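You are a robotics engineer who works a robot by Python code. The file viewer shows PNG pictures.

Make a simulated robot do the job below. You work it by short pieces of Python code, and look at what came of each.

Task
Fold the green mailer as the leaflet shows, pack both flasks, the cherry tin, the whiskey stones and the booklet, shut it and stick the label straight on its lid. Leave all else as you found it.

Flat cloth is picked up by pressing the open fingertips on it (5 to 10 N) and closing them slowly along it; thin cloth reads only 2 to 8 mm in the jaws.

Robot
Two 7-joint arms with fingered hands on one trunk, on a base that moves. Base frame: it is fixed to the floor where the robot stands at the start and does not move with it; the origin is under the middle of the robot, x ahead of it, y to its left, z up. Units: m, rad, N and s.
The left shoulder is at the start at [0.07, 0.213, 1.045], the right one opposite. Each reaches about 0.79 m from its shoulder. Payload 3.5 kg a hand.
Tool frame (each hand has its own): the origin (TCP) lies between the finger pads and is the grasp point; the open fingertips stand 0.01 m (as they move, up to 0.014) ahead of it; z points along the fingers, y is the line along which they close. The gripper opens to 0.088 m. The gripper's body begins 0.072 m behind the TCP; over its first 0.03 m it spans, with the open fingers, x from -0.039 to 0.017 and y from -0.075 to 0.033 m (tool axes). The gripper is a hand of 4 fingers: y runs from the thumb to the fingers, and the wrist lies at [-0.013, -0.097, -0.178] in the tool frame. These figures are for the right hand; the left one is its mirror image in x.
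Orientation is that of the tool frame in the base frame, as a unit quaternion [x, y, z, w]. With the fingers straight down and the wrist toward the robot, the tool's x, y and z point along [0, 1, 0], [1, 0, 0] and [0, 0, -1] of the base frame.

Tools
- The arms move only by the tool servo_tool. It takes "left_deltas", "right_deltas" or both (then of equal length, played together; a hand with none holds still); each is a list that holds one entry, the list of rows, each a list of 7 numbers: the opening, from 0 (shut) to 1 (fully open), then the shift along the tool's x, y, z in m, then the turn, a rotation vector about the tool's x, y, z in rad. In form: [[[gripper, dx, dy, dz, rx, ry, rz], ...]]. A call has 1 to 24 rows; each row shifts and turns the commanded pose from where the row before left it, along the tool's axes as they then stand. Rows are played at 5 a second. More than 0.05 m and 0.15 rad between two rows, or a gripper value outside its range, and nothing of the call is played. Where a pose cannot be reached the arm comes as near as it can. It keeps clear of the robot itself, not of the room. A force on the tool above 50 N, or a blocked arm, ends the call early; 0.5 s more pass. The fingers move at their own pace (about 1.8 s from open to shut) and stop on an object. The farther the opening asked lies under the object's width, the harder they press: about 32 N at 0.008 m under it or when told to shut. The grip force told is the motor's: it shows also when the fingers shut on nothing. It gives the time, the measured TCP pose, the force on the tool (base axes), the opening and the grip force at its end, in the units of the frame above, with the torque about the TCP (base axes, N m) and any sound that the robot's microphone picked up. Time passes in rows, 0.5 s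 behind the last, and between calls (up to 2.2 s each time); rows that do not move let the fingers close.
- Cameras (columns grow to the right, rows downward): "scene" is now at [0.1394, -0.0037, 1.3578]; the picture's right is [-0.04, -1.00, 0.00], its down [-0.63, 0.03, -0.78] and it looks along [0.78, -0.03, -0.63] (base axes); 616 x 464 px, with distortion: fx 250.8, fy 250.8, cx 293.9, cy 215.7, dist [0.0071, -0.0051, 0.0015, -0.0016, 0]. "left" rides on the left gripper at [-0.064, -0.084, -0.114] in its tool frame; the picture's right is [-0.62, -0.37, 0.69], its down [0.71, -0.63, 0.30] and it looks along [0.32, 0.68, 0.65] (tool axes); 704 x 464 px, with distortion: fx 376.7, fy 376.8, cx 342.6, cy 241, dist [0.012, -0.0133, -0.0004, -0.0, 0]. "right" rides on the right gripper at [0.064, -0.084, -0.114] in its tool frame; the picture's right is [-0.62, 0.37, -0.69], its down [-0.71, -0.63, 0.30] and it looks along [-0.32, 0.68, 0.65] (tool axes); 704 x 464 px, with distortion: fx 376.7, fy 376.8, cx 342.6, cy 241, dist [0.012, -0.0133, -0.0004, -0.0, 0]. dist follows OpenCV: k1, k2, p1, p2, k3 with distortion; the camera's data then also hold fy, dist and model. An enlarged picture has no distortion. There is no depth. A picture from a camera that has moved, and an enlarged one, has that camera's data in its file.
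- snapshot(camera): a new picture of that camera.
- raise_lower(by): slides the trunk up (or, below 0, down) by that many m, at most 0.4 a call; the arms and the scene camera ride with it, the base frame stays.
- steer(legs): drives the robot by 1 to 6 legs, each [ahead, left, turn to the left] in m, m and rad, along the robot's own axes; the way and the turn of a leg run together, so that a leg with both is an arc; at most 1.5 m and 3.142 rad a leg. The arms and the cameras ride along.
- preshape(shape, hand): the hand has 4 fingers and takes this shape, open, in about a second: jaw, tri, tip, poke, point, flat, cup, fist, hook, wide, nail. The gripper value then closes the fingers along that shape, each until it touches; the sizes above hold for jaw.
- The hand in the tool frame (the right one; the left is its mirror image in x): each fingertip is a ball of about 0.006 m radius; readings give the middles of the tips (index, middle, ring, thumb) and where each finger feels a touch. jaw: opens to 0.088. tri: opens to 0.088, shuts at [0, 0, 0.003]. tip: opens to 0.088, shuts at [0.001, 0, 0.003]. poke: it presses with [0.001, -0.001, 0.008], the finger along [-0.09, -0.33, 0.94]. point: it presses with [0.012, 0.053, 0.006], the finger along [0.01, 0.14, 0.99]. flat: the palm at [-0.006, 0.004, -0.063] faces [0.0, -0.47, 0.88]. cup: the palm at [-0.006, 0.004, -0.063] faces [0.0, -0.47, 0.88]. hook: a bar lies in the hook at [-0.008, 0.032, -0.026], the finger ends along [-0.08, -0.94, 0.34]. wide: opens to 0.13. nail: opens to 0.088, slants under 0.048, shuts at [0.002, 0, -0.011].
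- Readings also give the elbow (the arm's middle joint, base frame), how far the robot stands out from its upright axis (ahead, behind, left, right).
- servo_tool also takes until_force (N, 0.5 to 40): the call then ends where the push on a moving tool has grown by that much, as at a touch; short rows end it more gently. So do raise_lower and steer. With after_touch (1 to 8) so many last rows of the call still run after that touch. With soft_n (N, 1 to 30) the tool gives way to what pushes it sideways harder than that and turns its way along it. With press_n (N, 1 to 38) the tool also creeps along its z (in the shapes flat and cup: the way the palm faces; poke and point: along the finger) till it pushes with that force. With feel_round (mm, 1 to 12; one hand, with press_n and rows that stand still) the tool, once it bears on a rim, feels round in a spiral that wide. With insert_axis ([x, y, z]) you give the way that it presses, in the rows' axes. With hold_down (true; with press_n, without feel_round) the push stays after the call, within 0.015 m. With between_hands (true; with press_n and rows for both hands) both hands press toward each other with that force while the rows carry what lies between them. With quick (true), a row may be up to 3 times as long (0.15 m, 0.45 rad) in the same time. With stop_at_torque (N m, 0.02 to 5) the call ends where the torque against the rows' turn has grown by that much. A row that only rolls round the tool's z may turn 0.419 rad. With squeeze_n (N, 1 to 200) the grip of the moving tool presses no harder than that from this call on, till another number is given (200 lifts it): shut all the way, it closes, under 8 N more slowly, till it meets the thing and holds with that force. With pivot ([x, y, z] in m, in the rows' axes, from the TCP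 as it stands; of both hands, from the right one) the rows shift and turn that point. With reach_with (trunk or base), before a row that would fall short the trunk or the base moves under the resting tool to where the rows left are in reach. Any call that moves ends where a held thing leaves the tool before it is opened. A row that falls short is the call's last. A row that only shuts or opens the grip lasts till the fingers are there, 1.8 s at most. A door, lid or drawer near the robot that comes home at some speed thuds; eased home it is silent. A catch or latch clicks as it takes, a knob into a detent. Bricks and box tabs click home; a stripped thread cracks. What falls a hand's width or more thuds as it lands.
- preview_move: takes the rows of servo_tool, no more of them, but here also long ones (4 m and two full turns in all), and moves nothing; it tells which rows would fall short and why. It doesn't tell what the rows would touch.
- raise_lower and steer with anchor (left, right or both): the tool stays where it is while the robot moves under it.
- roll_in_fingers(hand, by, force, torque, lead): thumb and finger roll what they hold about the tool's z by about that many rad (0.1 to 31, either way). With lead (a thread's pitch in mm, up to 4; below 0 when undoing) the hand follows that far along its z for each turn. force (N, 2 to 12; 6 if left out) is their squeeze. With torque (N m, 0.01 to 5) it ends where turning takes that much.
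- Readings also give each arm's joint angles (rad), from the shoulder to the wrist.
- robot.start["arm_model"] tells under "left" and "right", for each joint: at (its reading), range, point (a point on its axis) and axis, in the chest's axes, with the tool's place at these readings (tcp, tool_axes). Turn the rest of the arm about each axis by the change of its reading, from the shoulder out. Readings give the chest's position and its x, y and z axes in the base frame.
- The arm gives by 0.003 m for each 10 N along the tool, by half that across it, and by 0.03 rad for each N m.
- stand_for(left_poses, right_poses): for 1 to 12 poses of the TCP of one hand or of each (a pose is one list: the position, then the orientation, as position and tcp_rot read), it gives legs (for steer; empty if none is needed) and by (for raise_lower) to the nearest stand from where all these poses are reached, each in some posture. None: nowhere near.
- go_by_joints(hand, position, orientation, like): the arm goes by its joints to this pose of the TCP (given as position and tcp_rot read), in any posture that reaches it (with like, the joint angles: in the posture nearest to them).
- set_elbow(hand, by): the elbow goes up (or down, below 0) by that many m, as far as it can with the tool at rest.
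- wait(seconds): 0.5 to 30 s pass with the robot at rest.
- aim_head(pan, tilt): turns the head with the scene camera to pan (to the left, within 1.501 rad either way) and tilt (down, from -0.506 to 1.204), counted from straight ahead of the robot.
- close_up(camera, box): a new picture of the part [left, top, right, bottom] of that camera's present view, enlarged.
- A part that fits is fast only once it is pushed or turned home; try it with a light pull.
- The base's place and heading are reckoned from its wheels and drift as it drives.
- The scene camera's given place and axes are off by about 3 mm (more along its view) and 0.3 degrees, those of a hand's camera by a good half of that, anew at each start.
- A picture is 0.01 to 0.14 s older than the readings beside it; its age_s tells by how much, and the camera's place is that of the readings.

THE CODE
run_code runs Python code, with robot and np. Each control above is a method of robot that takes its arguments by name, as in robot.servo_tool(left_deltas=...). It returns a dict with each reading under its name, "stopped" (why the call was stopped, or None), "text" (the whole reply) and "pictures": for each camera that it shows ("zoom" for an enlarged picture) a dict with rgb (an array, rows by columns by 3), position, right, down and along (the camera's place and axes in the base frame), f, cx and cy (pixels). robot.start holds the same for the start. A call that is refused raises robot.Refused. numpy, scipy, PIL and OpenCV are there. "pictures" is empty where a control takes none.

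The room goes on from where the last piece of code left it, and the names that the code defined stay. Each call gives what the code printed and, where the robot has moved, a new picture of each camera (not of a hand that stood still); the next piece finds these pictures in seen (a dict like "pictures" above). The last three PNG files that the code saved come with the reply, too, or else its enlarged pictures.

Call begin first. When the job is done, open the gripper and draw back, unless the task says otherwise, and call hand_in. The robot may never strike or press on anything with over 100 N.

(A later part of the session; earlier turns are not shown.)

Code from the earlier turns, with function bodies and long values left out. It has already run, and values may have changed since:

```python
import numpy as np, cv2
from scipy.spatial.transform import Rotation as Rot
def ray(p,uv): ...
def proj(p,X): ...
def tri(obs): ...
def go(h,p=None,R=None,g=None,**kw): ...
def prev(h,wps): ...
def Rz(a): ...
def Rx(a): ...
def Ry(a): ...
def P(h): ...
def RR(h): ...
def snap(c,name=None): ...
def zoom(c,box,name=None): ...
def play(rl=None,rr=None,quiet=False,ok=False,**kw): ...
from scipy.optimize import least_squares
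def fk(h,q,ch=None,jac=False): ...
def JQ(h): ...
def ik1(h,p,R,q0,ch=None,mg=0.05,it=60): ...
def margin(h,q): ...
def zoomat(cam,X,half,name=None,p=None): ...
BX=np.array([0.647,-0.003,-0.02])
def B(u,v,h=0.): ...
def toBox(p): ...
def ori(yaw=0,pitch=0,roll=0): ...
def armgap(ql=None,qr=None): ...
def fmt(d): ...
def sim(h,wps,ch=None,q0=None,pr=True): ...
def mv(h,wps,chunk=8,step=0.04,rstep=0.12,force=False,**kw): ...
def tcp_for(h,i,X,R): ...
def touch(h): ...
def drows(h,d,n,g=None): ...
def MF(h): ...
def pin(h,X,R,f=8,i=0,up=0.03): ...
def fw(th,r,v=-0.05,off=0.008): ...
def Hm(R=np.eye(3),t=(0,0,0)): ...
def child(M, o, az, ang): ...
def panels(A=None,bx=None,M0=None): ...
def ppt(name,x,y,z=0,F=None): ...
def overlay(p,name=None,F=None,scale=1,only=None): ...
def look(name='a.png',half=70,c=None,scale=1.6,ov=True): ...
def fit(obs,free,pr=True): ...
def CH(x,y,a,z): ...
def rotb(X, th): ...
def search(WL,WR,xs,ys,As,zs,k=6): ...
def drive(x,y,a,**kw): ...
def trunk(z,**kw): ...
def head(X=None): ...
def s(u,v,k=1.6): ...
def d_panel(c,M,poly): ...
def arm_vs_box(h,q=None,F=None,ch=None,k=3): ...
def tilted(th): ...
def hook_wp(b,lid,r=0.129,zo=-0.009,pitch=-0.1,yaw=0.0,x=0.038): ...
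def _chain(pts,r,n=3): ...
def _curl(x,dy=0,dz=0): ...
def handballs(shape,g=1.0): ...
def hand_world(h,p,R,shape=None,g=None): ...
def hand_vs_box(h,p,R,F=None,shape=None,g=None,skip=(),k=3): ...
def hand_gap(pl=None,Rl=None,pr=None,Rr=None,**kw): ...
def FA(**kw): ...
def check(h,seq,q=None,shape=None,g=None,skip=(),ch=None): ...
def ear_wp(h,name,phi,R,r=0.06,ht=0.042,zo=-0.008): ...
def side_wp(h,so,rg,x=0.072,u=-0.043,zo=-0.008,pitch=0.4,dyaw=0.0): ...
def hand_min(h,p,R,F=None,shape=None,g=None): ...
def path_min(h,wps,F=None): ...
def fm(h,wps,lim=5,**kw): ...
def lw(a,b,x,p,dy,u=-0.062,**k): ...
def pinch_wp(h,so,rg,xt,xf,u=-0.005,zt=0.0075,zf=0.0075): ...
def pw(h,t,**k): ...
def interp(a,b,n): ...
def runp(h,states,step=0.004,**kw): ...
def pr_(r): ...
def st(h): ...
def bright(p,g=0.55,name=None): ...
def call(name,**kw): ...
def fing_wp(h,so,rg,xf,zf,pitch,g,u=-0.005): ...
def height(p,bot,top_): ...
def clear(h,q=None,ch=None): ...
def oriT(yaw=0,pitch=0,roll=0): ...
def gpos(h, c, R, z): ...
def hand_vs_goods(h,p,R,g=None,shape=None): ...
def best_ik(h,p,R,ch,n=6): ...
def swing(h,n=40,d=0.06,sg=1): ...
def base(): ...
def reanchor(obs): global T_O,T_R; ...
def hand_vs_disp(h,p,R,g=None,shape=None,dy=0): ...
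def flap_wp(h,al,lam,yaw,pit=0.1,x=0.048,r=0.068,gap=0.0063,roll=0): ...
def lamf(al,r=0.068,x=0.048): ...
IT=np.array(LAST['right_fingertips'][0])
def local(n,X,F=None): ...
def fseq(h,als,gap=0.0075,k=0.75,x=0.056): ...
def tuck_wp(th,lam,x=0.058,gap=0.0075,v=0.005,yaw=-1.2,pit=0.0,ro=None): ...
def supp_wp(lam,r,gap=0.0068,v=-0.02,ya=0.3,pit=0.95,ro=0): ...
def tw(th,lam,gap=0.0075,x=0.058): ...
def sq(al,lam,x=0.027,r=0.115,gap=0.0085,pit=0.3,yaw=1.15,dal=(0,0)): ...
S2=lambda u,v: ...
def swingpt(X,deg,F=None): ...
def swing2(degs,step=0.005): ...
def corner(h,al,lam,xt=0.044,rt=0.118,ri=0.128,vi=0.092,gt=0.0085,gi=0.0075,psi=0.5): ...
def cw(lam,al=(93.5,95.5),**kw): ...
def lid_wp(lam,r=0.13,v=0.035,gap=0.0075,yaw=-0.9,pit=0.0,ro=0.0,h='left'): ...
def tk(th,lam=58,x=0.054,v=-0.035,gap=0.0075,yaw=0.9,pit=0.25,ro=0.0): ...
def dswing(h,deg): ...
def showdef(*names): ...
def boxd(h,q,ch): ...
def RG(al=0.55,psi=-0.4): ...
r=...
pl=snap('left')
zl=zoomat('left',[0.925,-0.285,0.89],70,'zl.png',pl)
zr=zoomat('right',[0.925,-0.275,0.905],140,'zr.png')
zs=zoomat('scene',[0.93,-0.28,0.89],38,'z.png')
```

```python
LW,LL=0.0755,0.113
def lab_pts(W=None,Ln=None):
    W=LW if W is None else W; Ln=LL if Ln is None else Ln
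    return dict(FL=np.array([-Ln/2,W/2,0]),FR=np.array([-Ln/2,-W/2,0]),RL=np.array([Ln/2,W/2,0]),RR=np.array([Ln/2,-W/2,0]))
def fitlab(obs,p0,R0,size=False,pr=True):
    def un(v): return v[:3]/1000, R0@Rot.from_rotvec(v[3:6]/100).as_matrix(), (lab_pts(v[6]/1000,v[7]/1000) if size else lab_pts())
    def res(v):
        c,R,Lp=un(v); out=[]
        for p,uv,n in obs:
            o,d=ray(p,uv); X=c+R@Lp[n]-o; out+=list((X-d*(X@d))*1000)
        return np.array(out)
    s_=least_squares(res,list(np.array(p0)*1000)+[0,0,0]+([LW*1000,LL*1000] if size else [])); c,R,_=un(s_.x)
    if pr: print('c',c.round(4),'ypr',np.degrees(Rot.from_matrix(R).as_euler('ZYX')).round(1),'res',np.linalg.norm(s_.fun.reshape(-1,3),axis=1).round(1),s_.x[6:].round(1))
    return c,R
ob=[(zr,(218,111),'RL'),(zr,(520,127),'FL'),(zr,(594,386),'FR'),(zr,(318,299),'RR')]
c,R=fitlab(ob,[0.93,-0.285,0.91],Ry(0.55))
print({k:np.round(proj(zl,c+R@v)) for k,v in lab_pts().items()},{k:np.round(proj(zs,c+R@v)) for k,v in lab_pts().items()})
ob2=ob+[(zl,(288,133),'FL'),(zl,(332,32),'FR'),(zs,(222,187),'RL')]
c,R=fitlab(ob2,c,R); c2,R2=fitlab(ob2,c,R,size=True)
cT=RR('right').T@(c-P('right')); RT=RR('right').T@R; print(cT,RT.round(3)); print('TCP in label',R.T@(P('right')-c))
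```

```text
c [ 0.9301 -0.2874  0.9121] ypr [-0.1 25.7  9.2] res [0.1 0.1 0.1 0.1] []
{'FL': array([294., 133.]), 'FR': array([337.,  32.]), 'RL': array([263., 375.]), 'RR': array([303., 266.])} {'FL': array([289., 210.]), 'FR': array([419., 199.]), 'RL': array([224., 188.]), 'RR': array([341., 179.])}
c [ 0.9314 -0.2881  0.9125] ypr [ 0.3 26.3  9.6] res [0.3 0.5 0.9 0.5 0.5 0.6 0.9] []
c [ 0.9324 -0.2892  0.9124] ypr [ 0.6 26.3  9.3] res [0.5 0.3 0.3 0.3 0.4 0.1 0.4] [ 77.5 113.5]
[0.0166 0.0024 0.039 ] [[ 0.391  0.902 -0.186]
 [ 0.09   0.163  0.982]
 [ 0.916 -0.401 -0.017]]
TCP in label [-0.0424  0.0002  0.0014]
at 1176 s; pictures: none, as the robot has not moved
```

```python
mv('right',[(np.array([0.85,-0.275,0.98]),RG(),None),(np.array([0.77,-0.21,1.02]),RG(),None)],step=0.025,chunk=5)
print(touch('right'))
fm('left',[(np.array([0.68,0.17,1.02]),oriT(-0.8,0.2,0.1),None)])
HL=0.078
def place_pose(th,dh=0.0,u=0.057,v=-0.018,yaw=0.0,roll=0.0):
    Rl=Rz(BX[2]+yaw)@Ry(th)@Rx(roll); c=B(u,v,HL+dh)-Rl@[LL/2,0,0]; R=Rl@RT.T
    return c-R@cT,R
for th in (0.22,0.26,0.3,0.35):
    p,R=place_pose(th); print(th,p.round(3),hand_vs_box('right',p,R,g=0),'|',hand_vs_box('right',p,R,g=0.12),'C z',(p+R@[0.067,-0.089,-0.121]).round(3),'W',(p+R@[-0.013,-0.097,-0.178]).round(3))
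p,R=place_pose(0.3)
for bx,by,cz in ((-0.04,0.0,1.16),(0.0,-0.02,1.16),(-0.06,0.0,1.12)):
    ch=CH(bx,by,0,cz); q,e=ik1('right',p,R,JQ('right'),ch); print(bx,by,cz,q.round(2),round(e,4),round(margin('right',q),2),fmt(clear('right',q,ch)),fk('right',q,ch)[2][3].round(2))
```

```text
R p [ 0.7705 -0.2104  1.0208] z [ 0.79 -0.39 -0.48] y [ 0.52 -0.    0.85] F [-0.2  0.6 -0.2] w 0.0001 gf 5.8 el [ 0.44 -0.31  1.21]
   q [ 2.05  0.57  0.78  1.9   0.78  1.48 -0.39] 
[[0.0044, 0.0014, 0.0028], [-0.0079, -0.0008, 0.0021], None, [0.0002, 0.0, 0.0011]]
L p [0.6789 0.1697 1.0198] z [ 0.2  -0.08 -0.98] y [ 0.67 -0.72  0.2 ] F [-0.9 -0.3 -0.1] w 0.0806 gf 0.0 el [0.36 0.35 1.34]
   q [ 2.65  0.35  0.21  1.9  -0.18 -0.16 -0.87] 
   min lid-T6:164 I8/C:136
0.22 [ 0.532 -0.024  0.884] f-T2:5 tuck-T3:6 lid-T3:6 | f-T3:1 tuck-T3:2 lid-T3:2 C z [0.419 0.068 0.809] W [0.339 0.016 0.835]
0.26 [ 0.533 -0.024  0.888] f-T2:10 tuck-T3:11 lid-T2:12 | f-T3:7 tuck-T3:8 lid-T3:8 C z [0.417 0.068 0.817] W [0.339 0.016 0.847]
0.3 [ 0.534 -0.024  0.892] f-T2:15 tuck-T3:16 lid-T2:17 | f-T3:13 tuck-T3:13 lid-T3:13 C z [0.415 0.068 0.826] W [0.338 0.016 0.858]
0.35 [ 0.536 -0.024  0.896] f-T2:22 tuck-T3:23 lid-T2:23 | lid-T5:18 f-T3:19 tuck-T3:20 C z [0.414 0.068 0.836] W [0.338 0.016 0.873]
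-0.04 0.0 1.16 [ 1.42 -0.13  0.62  1.38  0.    1.96 -0.99] 0.0035 0.05 table 0.028 [ 0.31 -0.16  1.1 ]
0.0 -0.02 1.16 [ 1.44 -0.17  0.6   1.44 -0.13  1.96 -1.11] 0.0347 0.05 table 0.031 [ 0.35 -0.17  1.1 ]
-0.06 0.0 1.12 [ 1.45 -0.04  0.89  1.41  0.52  1.95 -0.7 ] 0.0 0.06 table 0.028 [ 0.3  -0.18  1.07]
at 1181 s; pictures: scene, right, left
```

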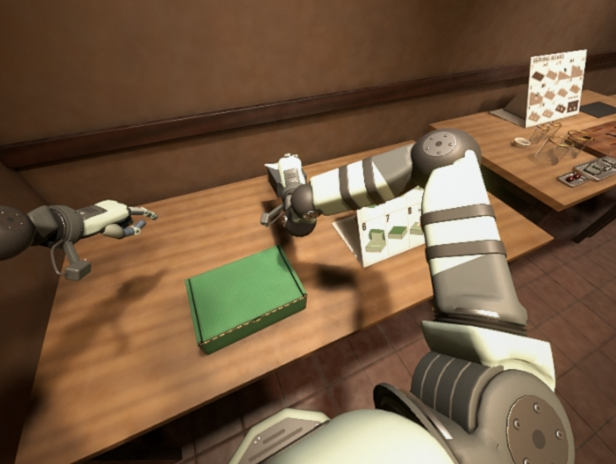

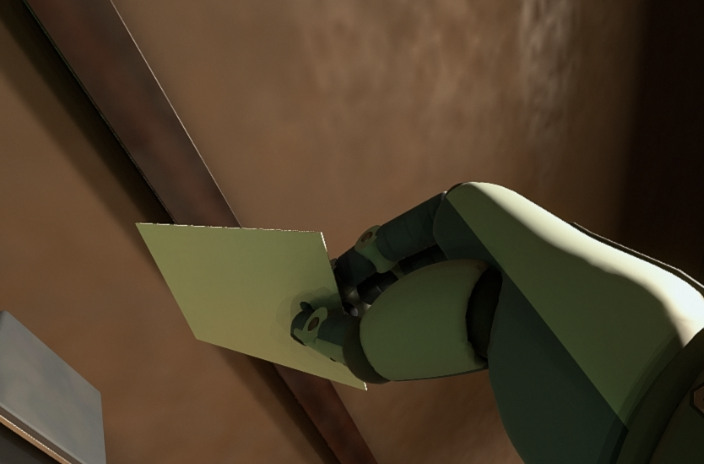

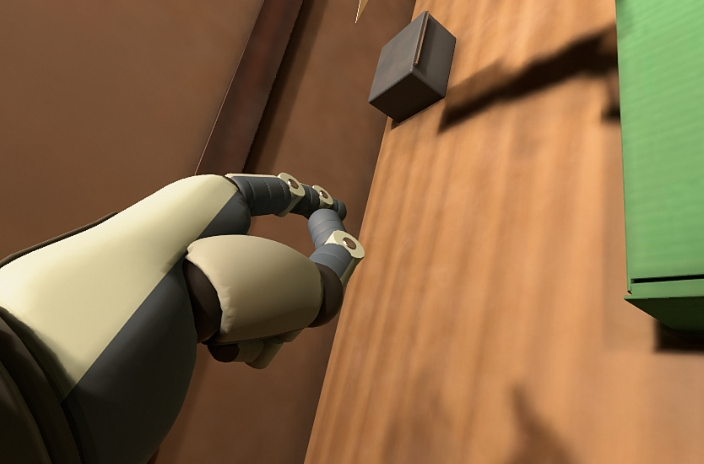

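```python
def lpose(u,v,h,yaw=-0.9,pit=0.0,ro=-0.1):
    R=ori(yaw,pit,ro); return B(u,v,h)-R@(IT*[-1,1,1]),R
p,R=place_pose(0.28); pL,RL_=lpose(0.042,-0.018,0.092)
for bx,by,a,cz in ((-0.08,0.02,0,1.10),(-0.10,0.05,0,1.10),(-0.08,0.05,0,1.05),(-0.12,0.02,0,1.08),(-0.06,0.06,-0.2,1.08),(-0.06,0.05,-0.3,1.08),(-0.04,0.04,-0.4,1.08)):
    ch=CH(bx,by,a,cz); print(bx,by,a,cz)
    for q3 in (0.5,1.0,1.5):
        q,e=ik1('right',p,R,np.array([1.5,0,q3,1.4,0.4,1.6,-0.7]),ch); print('   R',q.round(2),round(e,4),round(margin('right',q),2),fmt(clear('right',q,ch)),fk('right',q,ch)[2][3].round(2))
    q,e=ik1('left',pL,RL_,JQ('left'),ch); print('   L',q.round(2),round(e,4),round(margin('left',q),2),fmt(clear('left',q,ch)),fk('left',q,ch)[2][3].round(2))
```

```text
-0.08 0.02 0 1.1
   R [ 1.53 -0.01  0.82  1.44  0.41  1.9  -0.74] 0.0 0.11 table 0.024 [ 0.28 -0.17  1.07]
   R [ 1.52 -0.    0.83  1.44  0.45  1.9  -0.72] 0.0002 0.11 table 0.024 [ 0.28 -0.17  1.07]
   R [ 1.51 -0.    0.86  1.43  0.53  1.9  -0.66] 0.0 0.1 table 0.024 [ 0.28 -0.17  1.06]
   L [ 1.77 -0.05  0.43  0.66 -0.15 -0.73 -0.67] 0.0001 0.35  [0.28 0.21 1.13]
-0.1 0.05 0 1.1
   R [ 1.57  0.03  0.74  1.43  0.38  1.83 -0.7 ] 0.0 0.18 table 0.024 [ 0.26 -0.15  1.08]
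   R [ 1.56  0.03  0.76  1.42  0.43  1.83 -0.66] 0.0 0.18 table 0.024 [ 0.26 -0.15  1.08]
   R [ 1.55  0.03  0.79  1.41  0.52  1.83 -0.6 ] 0.0 0.17 table 0.024 [ 0.26 -0.15  1.07]
   L [ 1.63 -0.16  0.52  0.33 -0.   -0.87 -0.76] 0.0164 0.24  [0.26 0.2  1.09]
-0.08 0.05 0 1.05
   R [ 1.66  0.13  0.86  1.64  0.44  1.9  -0.77] 0.0 0.11 table 0.024 [ 0.29 -0.18  1.06]
   R [ 1.65  0.14  0.89  1.64  0.51  1.91 -0.73] 0.0 0.1 table 0.024 [ 0.29 -0.18  1.06]
   R [ 1.62  0.15  0.94  1.63  0.6   1.91 -0.67] 0.0001 0.09 table 0.024 [ 0.29 -0.18  1.05]
   L [ 1.83 -0.11  0.46  0.59 -0.11 -0.82 -0.61] 0.0002 0.29  [0.28 0.22 1.1 ]
-0.12 0.02 0 1.08
   R [ 1.58 -0.04  0.79  1.32  0.39  1.75 -0.75] 0.0 0.26 table 0.024 [ 0.24 -0.16  1.06]
   R [ 1.57 -0.04  0.81  1.31  0.44  1.75 -0.71] 0.0003 0.26 table 0.024 [ 0.24 -0.16  1.06]
   R [ 1.56 -0.04  0.83  1.3   0.51  1.75 -0.66] 0.0 0.26 table 0.024 [ 0.24 -0.16  1.06]
   L [ 1.73 -0.07  0.55  0.48 -0.   -0.84 -0.8 ] 0.0216 0.34  [0.24 0.2  1.1 ]
-0.06 0.06 -0.2 1.08
   R [ 1.61 -0.15  0.78  1.47  0.4   1.82 -0.71] 0.0 0.19 table 0.024 [ 0.26 -0.16  1.07]
   R [ 1.61 -0.14  0.79  1.47  0.43  1.82 -0.69] 0.0002 0.19 table 0.024 [ 0.26 -0.16  1.07]
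   R [ 1.6  -0.14  0.81  1.46  0.5   1.82 -0.64] 0.0 0.18 table 0.024 [ 0.26 -0.16  1.07]
   L [ 2.06  0.16  0.34  1.19 -0.13 -0.46 -0.63] 0.0003 0.56  [0.32 0.24 1.19]
-0.06 0.05 -0.3 1.08
   R [ 1.6  -0.3   0.77  1.34  0.4   1.73 -0.71] 0.0002 0.1 table 0.024 [ 0.24 -0.15  1.07]
   R [ 1.6  -0.31  0.77  1.34  0.41  1.73 -0.7 ] 0.0 0.1 table 0.024 [ 0.24 -0.15  1.07]
   R [ 1.59 -0.31  0.79  1.33  0.47  1.73 -0.65] 0.0 0.09 table 0.024 [ 0.24 -0.15  1.07]
   L [ 2.15  0.3   0.25  1.34 -0.14 -0.39 -0.66] 0.0001 0.7  [0.33 0.23 1.21]
-0.04 0.04 -0.4 1.08
   R [ 1.61 -0.35  0.9   1.4   0.62  1.73 -0.59] 0.0216 0.05 table 0.040 [ 0.24 -0.17  1.07]
   R [ 1.61 -0.35  0.88  1.41  0.56  1.73 -0.63] 0.0221 0.05 table 0.039 [ 0.24 -0.17  1.07]
   R [ 1.61 -0.35  0.88  1.4   0.58  1.73 -0.62] 0.0219 0.05 table 0.039 [ 0.24 -0.17  1.07]
   L [ 2.3   0.43  0.12  1.58 -0.14 -0.28 -0.71] 0.0 0.67  [0.36 0.24 1.24]
at 1181 s; pictures: none, as the robot has not moved
```

```python
drive(-0.08,0.04,0.0)
print(P('right'),P('left'),touch('right'))
wr=[(np.array([0.60,-0.10,1.03]),RG(0.55,-0.3),None)]
sim('right',wr); print(prev('right',wr)); print(path_min('right',wr))
```

```text
base [-0.0733  0.0452 -0.0054] None []
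[ 0.5668 -0.2094  1.0197] [0.4757 0.1711 1.0198] [[0.0054, 0.0006, 0.0022], [-0.0078, -0.0008, 0.0019], None, [0.0006, -0.0003, 0.0028]]
right sim err 0.000 mg 0.54  q [ 1.89  0.4   1.06  1.7   0.78  1.43 -0.52] el [ 0.27 -0.26  1.19]
every row is in reach
right fingertips at the last pose, as now bent (base frame): [[0.933, -0.392, 1.032], [0.926, -0.402, 1.033], [0.917, -0.414, 1.034], [0.926, -0.394, 1.025]]
((117.0, 'f-C:117'), (108.0, 'Itip/C:108'))
at 1183 s; pictures: scene, right, left
```

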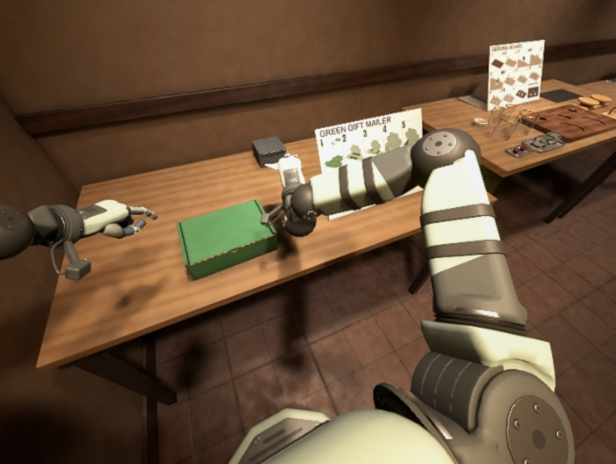

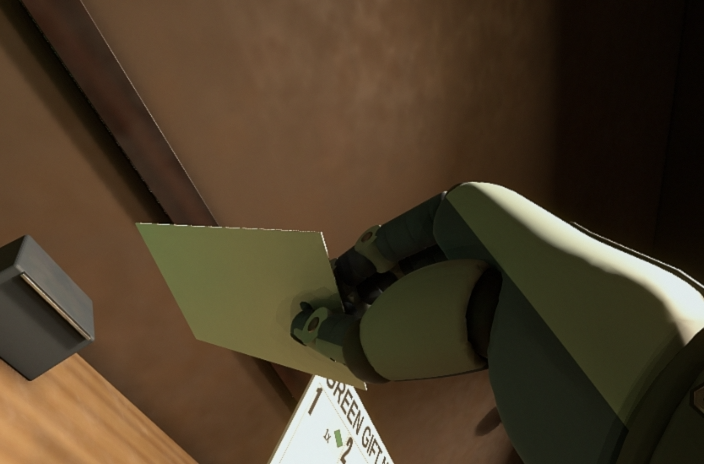

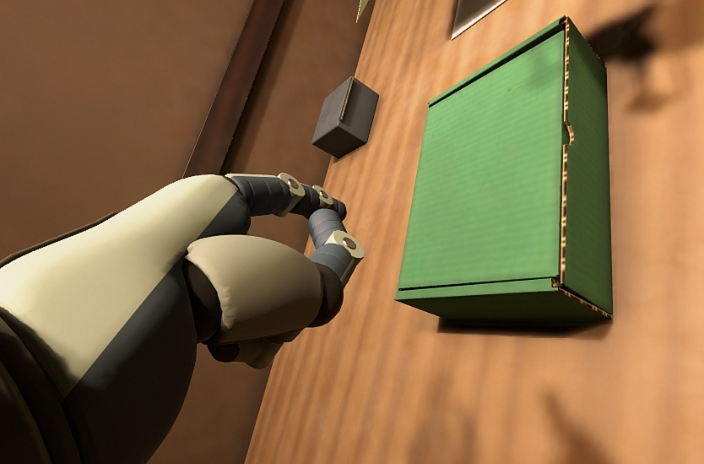

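```python
mv('right',[(np.array([0.59,-0.11,1.04]),RG(0.55,-0.3),None)],step=0.025)
drive(base()[0],base()[1],-0.2); trunk(1.08)
wl=[(np.array([0.56,0.19,1.0]),oriT(-0.9,0.05,0.0),None)]
sim('left',wl); fm('left',wl)
head(B(0,0,0.07))
print(P('right'),clear('right'),clear('left'))
z=look('a.png',52,B(0,0,0.05),ov=False); overlay(z,'b.png',scale=1.6)
```

```text
R p [ 0.5878 -0.1084  1.0399] z [ 0.81 -0.3  -0.5 ] y [0.52 0.01 0.85] F [-1.4 -0.1 -0.3] w 0.0001 gf 6.2 el [ 0.26 -0.28  1.19]
   q [ 1.91  0.45  1.09  1.77  0.81  1.45 -0.53] 
base [-0.0747  0.0468 -0.1824] None []
chest [-0.0699  0.0442  1.0785] None
left sim err 0.000 mg 0.33  q [ 2.53  0.47  0.08  1.46 -0.18 -0.64 -0.87] el [0.23 0.34 1.28]
L p [0.561  0.1902 0.9989] z [ 0.03 -0.04 -1.  ] y [ 0.62 -0.78  0.05] F [-0.7  0.2  0.4] w 0.0806 gf 0.1 el [0.23 0.34 1.28]
   q [ 2.53  0.47  0.07  1.46 -0.2  -0.63 -0.87] 
   min lid-Itip:134 I8/C:130
[ 0.5479 -0.229   1.0092] {'wall': np.float64(0.5941228099802802), 'leaf': np.float64(0.17765464413227955), 'table': np.float64(0.1874478301281385), 'disp': np.float64(0.4206352409795624), 'back': np.float64(0.5531904051924175)} {'wall': np.float64(0.10350520686397396), 'leaf': np.float64(0.49893913475274243), 'table': np.float64(0.252298253402367), 'disp': np.float64(0.5247141110045535), 'back': np.float64(0.4835038407700454)}
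at 1190 s; pictures: scene, right, left, a.png, b.png
```

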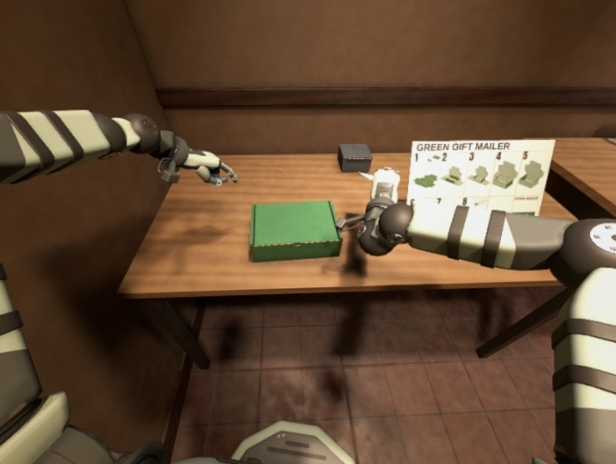

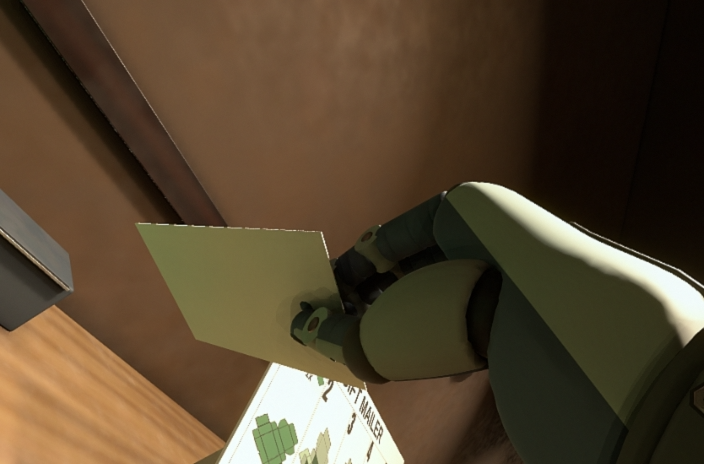

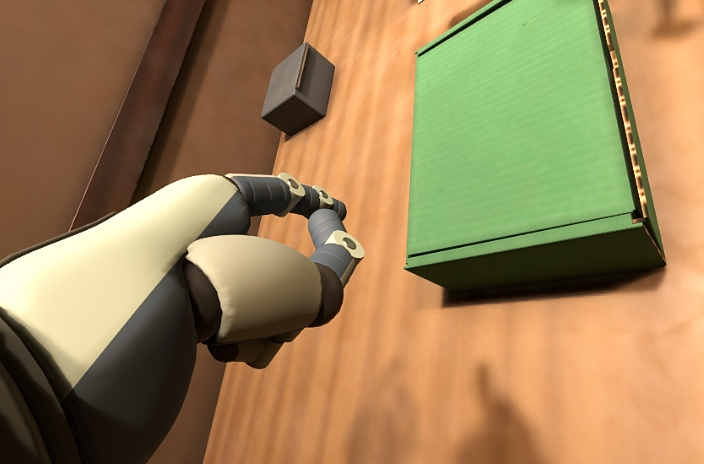

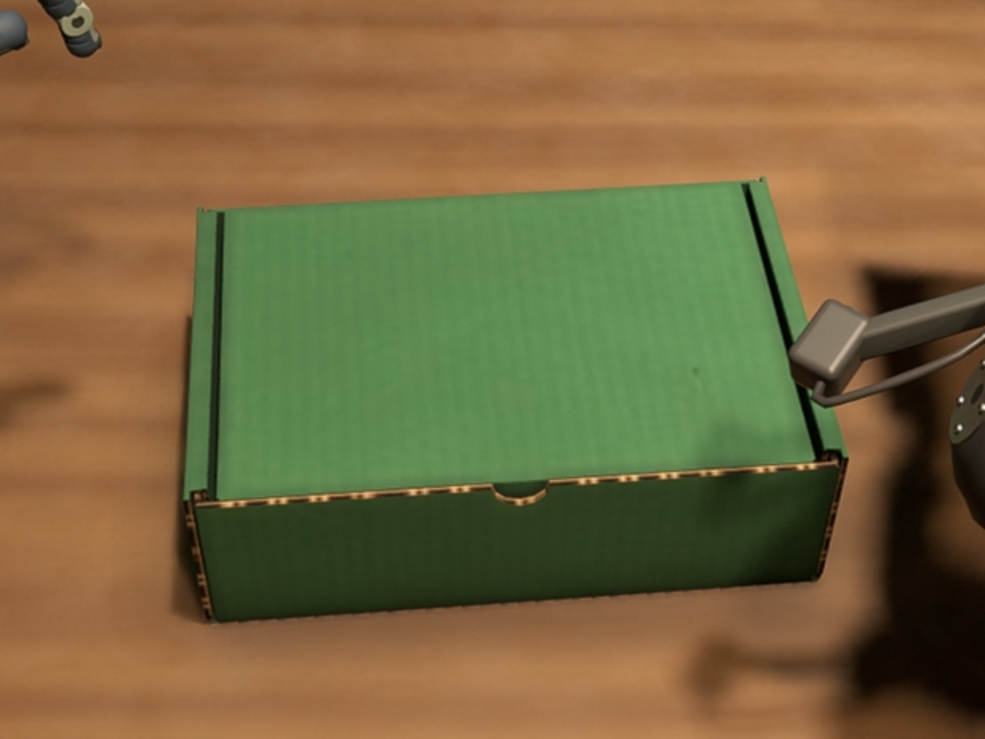

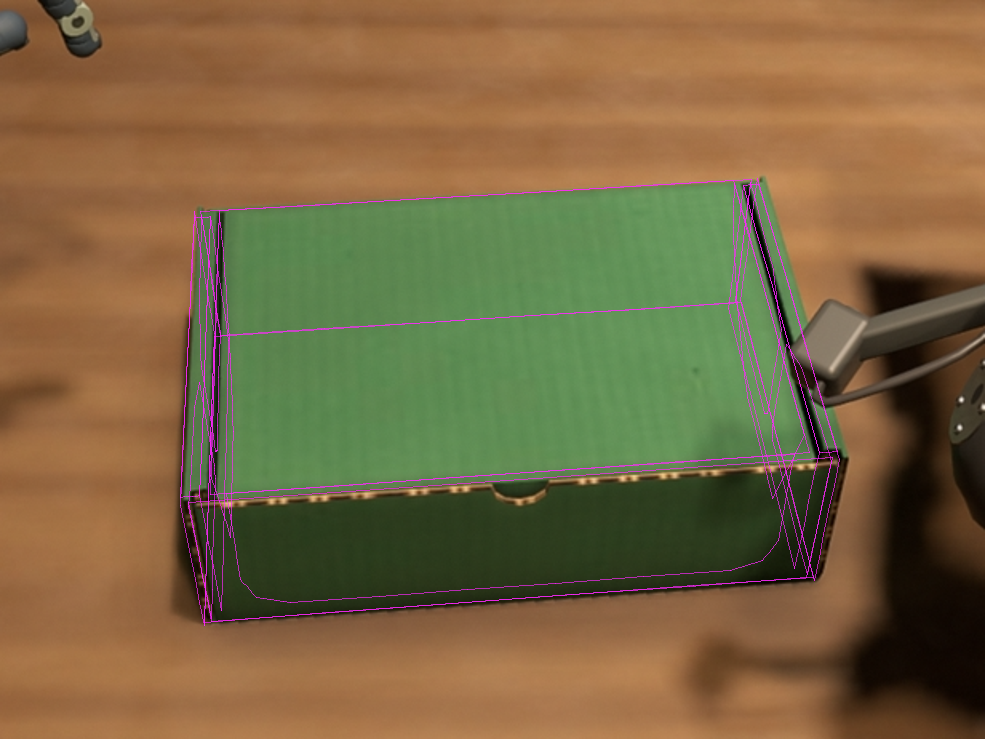

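```python
zbox=z
fit([(z,s(219,212),'lid',(0,.115,-.001)),(z,s(745,183),'lid',(0,-.115,-.001)),(z,s(211,623),'base',(-.082,.125)),(z,s(818,581),'base',(-.082,-.125)),(z,s(197,506),'f',(.0785,-.122)),(z,s(838,463),'f',(.0785,.122))],['x','y','yaw'])
TH=0.28
p1,R1=place_pose(TH,0.12); p2,R2=place_pose(TH,0.03); p3,R3=place_pose(TH,0.0)
wr=[(p1,R1,None),(p2,R2,None)]
sim('right',wr); sim('right',wr+[(p3,R3,None)]); print(prev('right',wr+[(p3,R3,None),(p3+[-0.035,0,0.01],R3,None)])); print(path_min('right',wr))
```

```text
BX [ 0.5697 -0.008   0.0145] {} res mm [1.7 1.4 1.7 1.4 1.4 0.9]
right sim err 0.000 mg 0.19 table 0.058 q [ 1.61 -0.12  0.98  1.45  0.78  1.81 -0.53] el [ 0.25 -0.17  1.08]
right sim err 0.000 mg 0.19 table 0.028 q [ 1.56 -0.17  0.91  1.37  0.75  1.81 -0.49] el [ 0.25 -0.16  1.06]
every row is in reach
right fingertips at the last pose, as now bent (base frame): [[0.848, -0.301, 0.903], [0.84, -0.31, 0.905], [0.831, -0.322, 0.908], [0.841, -0.305, 0.895]]
((42.0, 'f-T2:42'), (150.0, 'I8/I1:150'))
at 1190 s; pictures: scene
```

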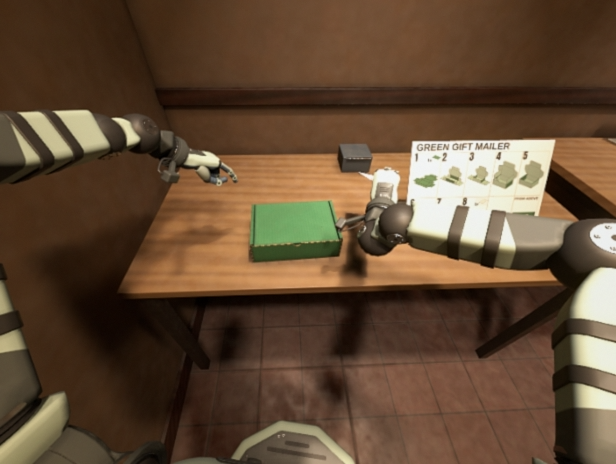

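```python
fm('right',wr,step=0.025)
print(touch('right'),arm_vs_box('right'))
c=P('right')+RR('right')@cT
zr=zoomat('right',c,150,'zr.png'); zl=zoomat('left',c,110,'zl.png'); zs=zoomat('scene',B(0,0,0.08),52,'z.png')
for nm,pp in (('r',zr),('l',zl),('s',zs)): print(nm,{k:np.round(proj(pp,c+RR('right')@RT@v)) for k,v in lab_pts().items()})
```

```text
R p [ 0.5333 -0.0271  0.9201] z [ 0.88 -0.38 -0.27] y [0.35 0.17 0.92] F [ 0.5  0.3 -0.3] w 0.0005 gf 6.1 el [ 0.25 -0.18  1.08]
   q [ 1.62 -0.12  0.96  1.46  0.73  1.82 -0.55] table 0.055
   min f-T2:42 I8/I1:150
[[0.0066, 0.0023, 0.0033], [-0.0086, -0.002, 0.0017], [-0.0222, -0.006, 0.0], [-0.0012, -0.0014, 0.0025]] f:0.049(b16) tuck:0.052(b16) lid:0.052(b16)
r {'FL': array([476., 127.]), 'FR': array([541., 366.]), 'RL': array([192., 111.]), 'RR': array([282., 287.])}
l {'FL': array([492.,  98.]), 'FR': array([475., -67.]), 'RL': array([252., 292.]), 'RR': array([259., 156.])}
s {'FL': array([281., 224.]), 'FR': array([410., 217.]), 'RL': array([269., 142.]), 'RR': array([381., 136.])}
at 1195 s; pictures: scene, right, zr.png, zl.png, z.png
```

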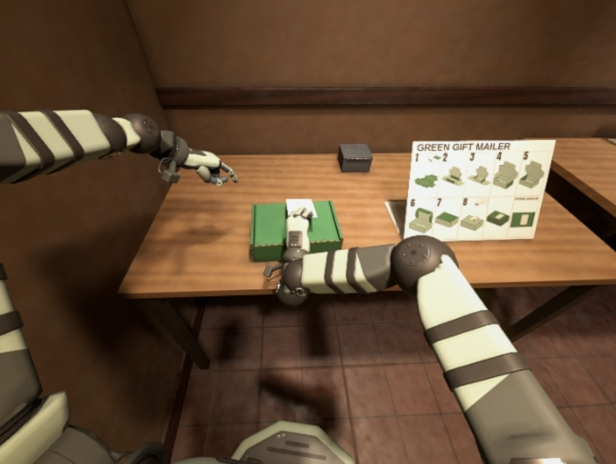

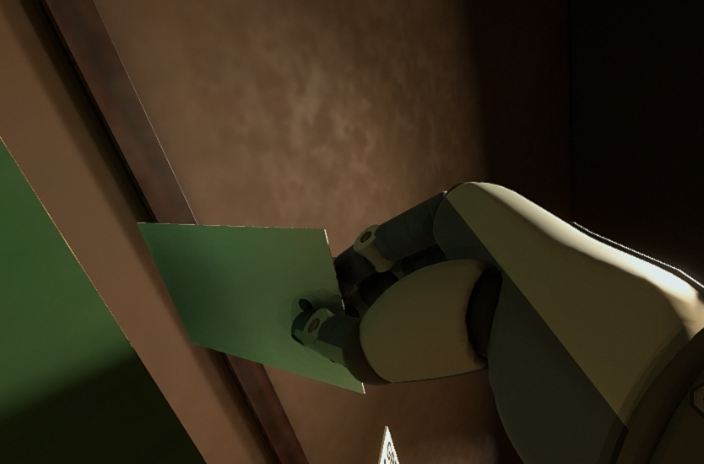

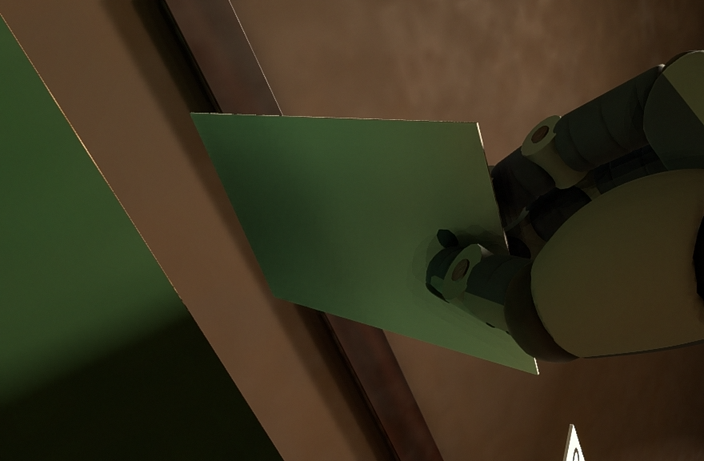

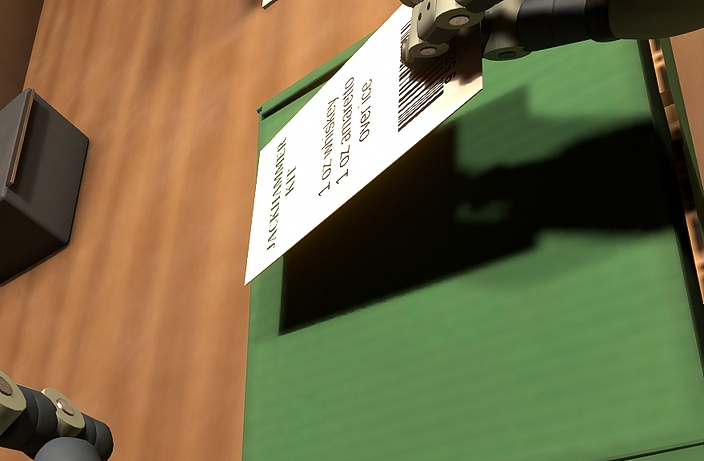

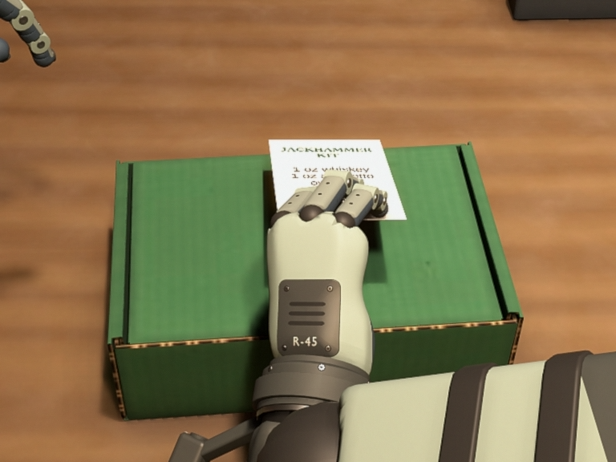

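```python
obr=[(zr,(191,113),'RL'),(zr,(479,123),'FL'),(zr,(538,375),'FR'),(zr,(275,297),'RR')]
obo=[(zl,(244,286),'RL'),(zl,(482,88),'FL'),(zl,(260,151),'RR'),(zs,(269,140),'RL'),(zs,(380,140),'RR'),(zs,(406,219),'FR')]
c0,R0=P('right')+RR('right')@cT,RR('right')@RT
ca,Ra=fitlab(obr,c0,R0); cb,Rb=fitlab(obo,c0,R0); c,R=fitlab(obr+obo,c0,R0)
print({k:toBox(c+R@v).round(4) for k,v in lab_pts().items()},np.degrees(BX[2]))
zz=zoom('scene',[402,140,558,257],'a.png'); zz=zoom('scene',[455,185,541,249],'b.png')
```

```text
c [ 0.5722 -0.0261  0.9054] ypr [ 0.7 16.4  3.3] res [0.1 0.1 0.2 0.2] []
c [ 0.5721 -0.0253  0.9104] ypr [ 0.2 16.6  3.5] res [1.  0.8 1.9 1.7 1.2 0.8] []
c [ 0.5743 -0.0271  0.9072] ypr [ 0.7 16.3  3.8] res [1.9 0.3 1.1 1.2 1.7 1.8 3.  1.4 1.5 2.1] []
{'FL': array([-0.0492,  0.0186,  0.1424]), 'FR': array([-0.0507, -0.0567,  0.1377]), 'RL': array([0.0593, 0.0184, 0.1106]), 'RR': array([ 0.0577, -0.0569,  0.1059])} 0.8298125950874579
at 1195 s; pictures: a.png, b.png
```

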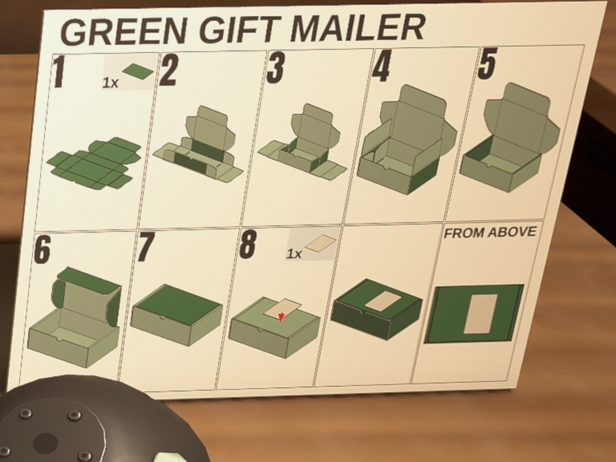

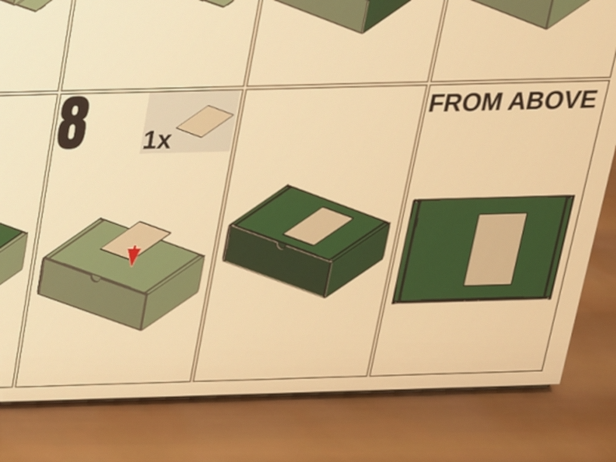

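```python
cT=RR('right').T@(c-P('right')); RT=RR('right').T@R
p2,R2=place_pose(TH,0.008)
print(hand_vs_box('right',p2,R2),prev('right',[(p2,R2,None),(place_pose(TH,-0.002)+(None,))]))
go('right',p2,R2,step=0.008,rstep=0.03,until_force=2); print(JQ('right').round(2),touch('right'))
call('wait',seconds=1)
c0,R0=P('right')+RR('right')@cT,RR('right')@RT
zr=zoomat('right',c0,150,'zr.png'); zl=zoomat('left',B(0.01,0,0.09),100,'zl.png'); zs=zoomat('scene',B(0.01,0,0.08),42,'z.png')
for nm,pp in (('r',zr),('l',zl),('s',zs)): print(nm,{k:np.round(proj(pp,c0+R0@v)) for k,v in lab_pts().items()})
```

```text
f-T2:19 tuck-T3:20 lid-T2:20 every row is in reach
right fingertips at the last pose, as now bent (base frame): [[0.881, -0.305, 0.891], [0.872, -0.317, 0.893], [0.863, -0.327, 0.895], [0.874, -0.31, 0.883]]
R p [ 0.5314 -0.0276  0.8972] z [ 0.89 -0.39 -0.24] y [0.35 0.23 0.91] F [0.7 0.4 0.3] w 0.0005 gf 6.1 el [ 0.25 -0.16  1.07]
[ 1.6  -0.16  0.87  1.42  0.72  1.82 -0.53] [[0.0061, 0.0017, 0.003], [-0.009, -0.0021, 0.0016], [-0.0213, -0.0046, -0.0002], [0.0001, -0.0011, 0.0017]]
r {'FL': array([480., 121.]), 'FR': array([539., 370.]), 'RL': array([197., 111.]), 'RR': array([278., 293.])}
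l {'FL': array([507., 133.]), 'FR': array([488., -47.]), 'RL': array([245., 322.]), 'RR': array([251., 174.])}
s {'FL': array([283., 267.]), 'FR': array([438., 258.]), 'RL': array([270., 164.]), 'RR': array([406., 157.])}
at 1197 s; pictures: scene, right, zr.png, zl.png, z.png
```

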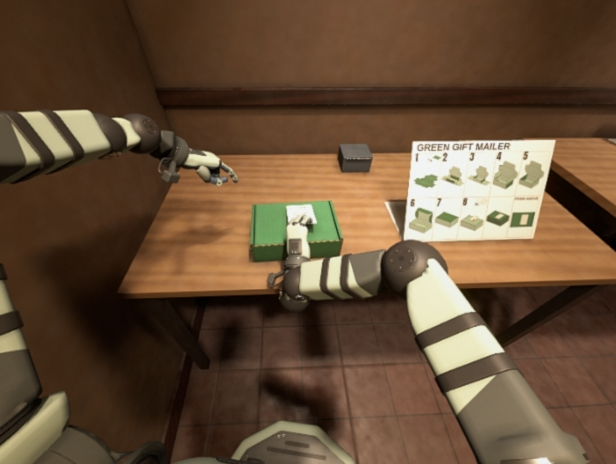

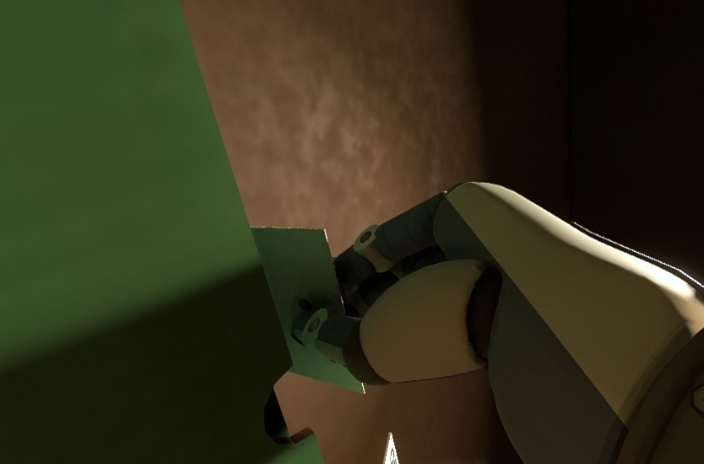

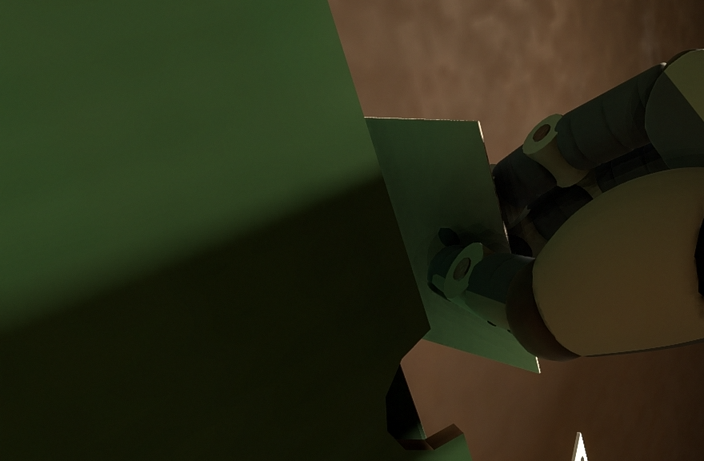

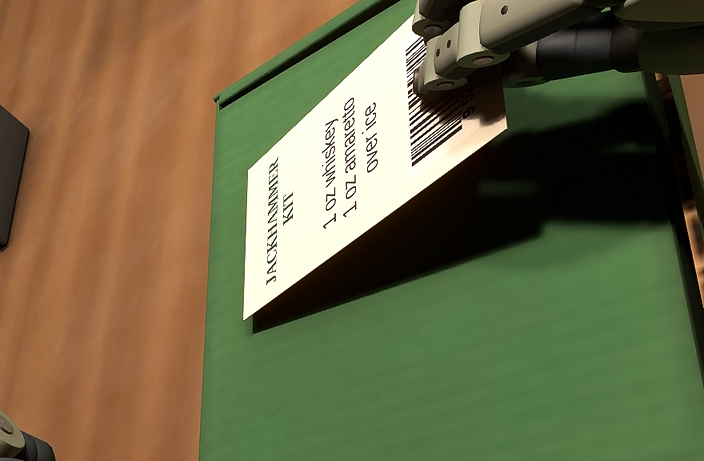

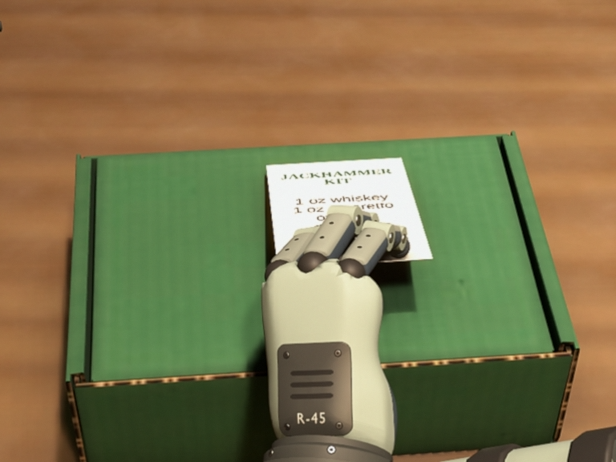

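```python
def edge_fit(p,A,Bp,n=25,w=5,f=lambda im:im.astype(float).min(2)):
    """subpixel line between approx image points A,B"""
    from scipy.ndimage import map_coordinates,gaussian_filter
    im=gaussian_filter(f(p['rgb']),0.8); A=np.array(A,float); Bp=np.array(Bp,float); t=(Bp-A)/np.linalg.norm(Bp-A); nn=np.array([-t[1],t[0]]); out=[]
    ss=np.arange(-w,w+.01,0.25)
    for a in np.linspace(0.08,0.92,n):
        q=A+(Bp-A)*a; v=map_coordinates(im,[q[1]+ss*nn[1],q[0]+ss*nn[0]],order=1); g=np.abs(np.gradient(v)); g=np.where(g>0.4*g.max(),g,0)
        out.append(q+nn*(g@ss)/g.sum())
    return np.array(out)
def onplane(p,uvs,X0,nrm):
    o=[]
    for uv in uvs:
        a,d=ray(p,uv); o.append(a+d*((X0-a)@nrm)/(d@nrm))
    return np.array(o)
def line_dir(Xs):
    U=np.array([toBox(x) for x in Xs])[:,:2]; m=U.mean(0); d=np.linalg.svd(U-m)[2][0]
    ang=np.degrees(np.arctan2(d[1],d[0])); ang=(ang+45)%90-45
    return m.round(4),round(ang,2),round(float(np.abs((U-m)@[-d[1],d[0]]).max()*1000),2)
nl=R0[:,2]; up=np.array([0,0,1.]); X0=B(0,0,HL)
print('label rear  s',line_dir(onplane(zs,edge_fit(zs,(266,165),(402,157)),c0,nl)))
print('label right s',line_dir(onplane(zs,edge_fit(zs,(402,157),(432,259)),c0,nl)))
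print('label left  s',line_dir(onplane(zs,edge_fit(zs,(266,165),(276,250)),c0,nl)))
gr=lambda im:im[...,0].astype(float)
print('lid rear    s',line_dir(onplane(zs,edge_fit(zs,(98,156),(497,136),f=gr),X0,up)))
gg=lambda im:im[...,1].astype(float)
print('lid left    s',line_dir(onplane(zs,edge_fit(zs,(98,158),(92,375),w=3,f=gg),X0,up)))
print('lid right   s',line_dir(onplane(zs,edge_fit(zs,(499,137),(555,345),w=3,f=gg),X0,up)))
print('label rear  l',line_dir(onplane(zl,edge_fit(zl,(244,320),(248,170)),c0,nl)))
print('label left  l',line_dir(onplane(zl,edge_fit(zl,(244,320),(430,185)),c0,nl)))
print('label right l',line_dir(onplane(zl,edge_fit(zl,(248,170),(410,17)),c0,nl)))
print('lid rear    l',line_dir(onplane(zl,edge_fit(zl,(216,110),(200,455),f=gr),X0,up)))
```

```text
label rear  s (array([ 0.0562, -0.018 ]), np.float64(-0.12), 0.31)
label right s (array([-0.0011, -0.055 ]), np.float64(-0.35), 0.09)
label left  s (array([0.0083, 0.0205]), np.float64(-0.45), 0.1)
lid rear    s (array([0.0809, 0.0002]), np.float64(-0.3), 0.16)
lid left    s (array([-0.0039,  0.1138]), np.float64(0.29), 0.09)
lid right   s (array([-0.005, -0.114]), np.float64(-1.04), 0.36)
label rear  l (array([ 0.0585, -0.0224]), np.float64(0.17), 0.12)
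label left  l (array([0.0119, 0.0159]), np.float64(-0.37), 0.07)
label right l (array([ 0.0145, -0.0622]), np.float64(-0.35), 0.11)
lid rear    l (array([ 0.0834, -0.022 ]), np.float64(0.22), 0.08)
at 1197 s; pictures: none, as the robot has not moved
```

```python
r=play(rr=drows('right',[0.0003,0,-0.0085],6),until_force=2); print(r['stopped'],touch('right'))
call('wait',seconds=0.5); print(MF('right'),hand_vs_box('right',P('right'),RR('right')))
c0,R0=P('right')+RR('right')@cT,RR('right')@RT
print({k:toBox(c0+R0@v).round(4) for k,v in lab_pts().items()})
zl=zoomat('left',B(0.01,0,0.09),100,'zl.png'); zs=zoomat('scene',B(0.01,0,0.08),42,'z.png')
for yaw,pit,ro in ((-0.9,0,-0.1),(-1.1,0.1,-0.1),(-1.2,0.1,0.0)):
    pL,RL_=lpose(0.044,-0.018,0.090,yaw,pit,ro); w=[(pL+[0,0,0.04],RL_,None),(pL,RL_,None)]
    sim('left',w); print(path_min('left',w))
```

```text
R p [ 0.5308 -0.0278  0.8894] z [ 0.89 -0.39 -0.24] y [0.34 0.23 0.91] F [-1.1 -0.1 -0.3] w 0.0005 gf 5.9 el [ 0.25 -0.16  1.06]
None [[0.0053, 0.002, 0.0025], [-0.009, -0.0023, 0.0019], [-0.0218, -0.0049, 0.0003], [-0.001, -0.0012, 0.0021]]
[ 0.002  -0.2138  0.    ] f-T2:11 tuck-T3:12 lid-T3:12
{'FL': array([-0.0523,  0.0181,  0.109 ]), 'FR': array([-0.0529, -0.0574,  0.1093]), 'RL': array([0.0562, 0.0172, 0.0775]), 'RR': array([ 0.0556, -0.0583,  0.0778])}
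left sim err 0.000 mg 0.51  q [ 2.04  0.17  0.34  1.12 -0.14 -0.51 -0.65] el [0.31 0.23 1.18]
((7.0, 'lid-Itip:7'), (46.0, 'T6/Itip:46'))
left sim err 0.000 mg 0.53  q [ 1.92  0.24  0.38  0.98 -0.29 -0.61 -0.8 ] el [0.32 0.25 1.15]
((7.0, 'lid-Itip:7'), (53.0, 'T8/Itip:53'))
left sim err 0.000 mg 0.53  q [ 1.92  0.22  0.35  0.96 -0.32 -0.62 -0.91] el [0.32 0.24 1.15]
((7.0, 'lid-Itip:7'), (54.0, 'T8/Itip:54'))
at 1199 s; pictures: scene, right, zl.png, z.png
```

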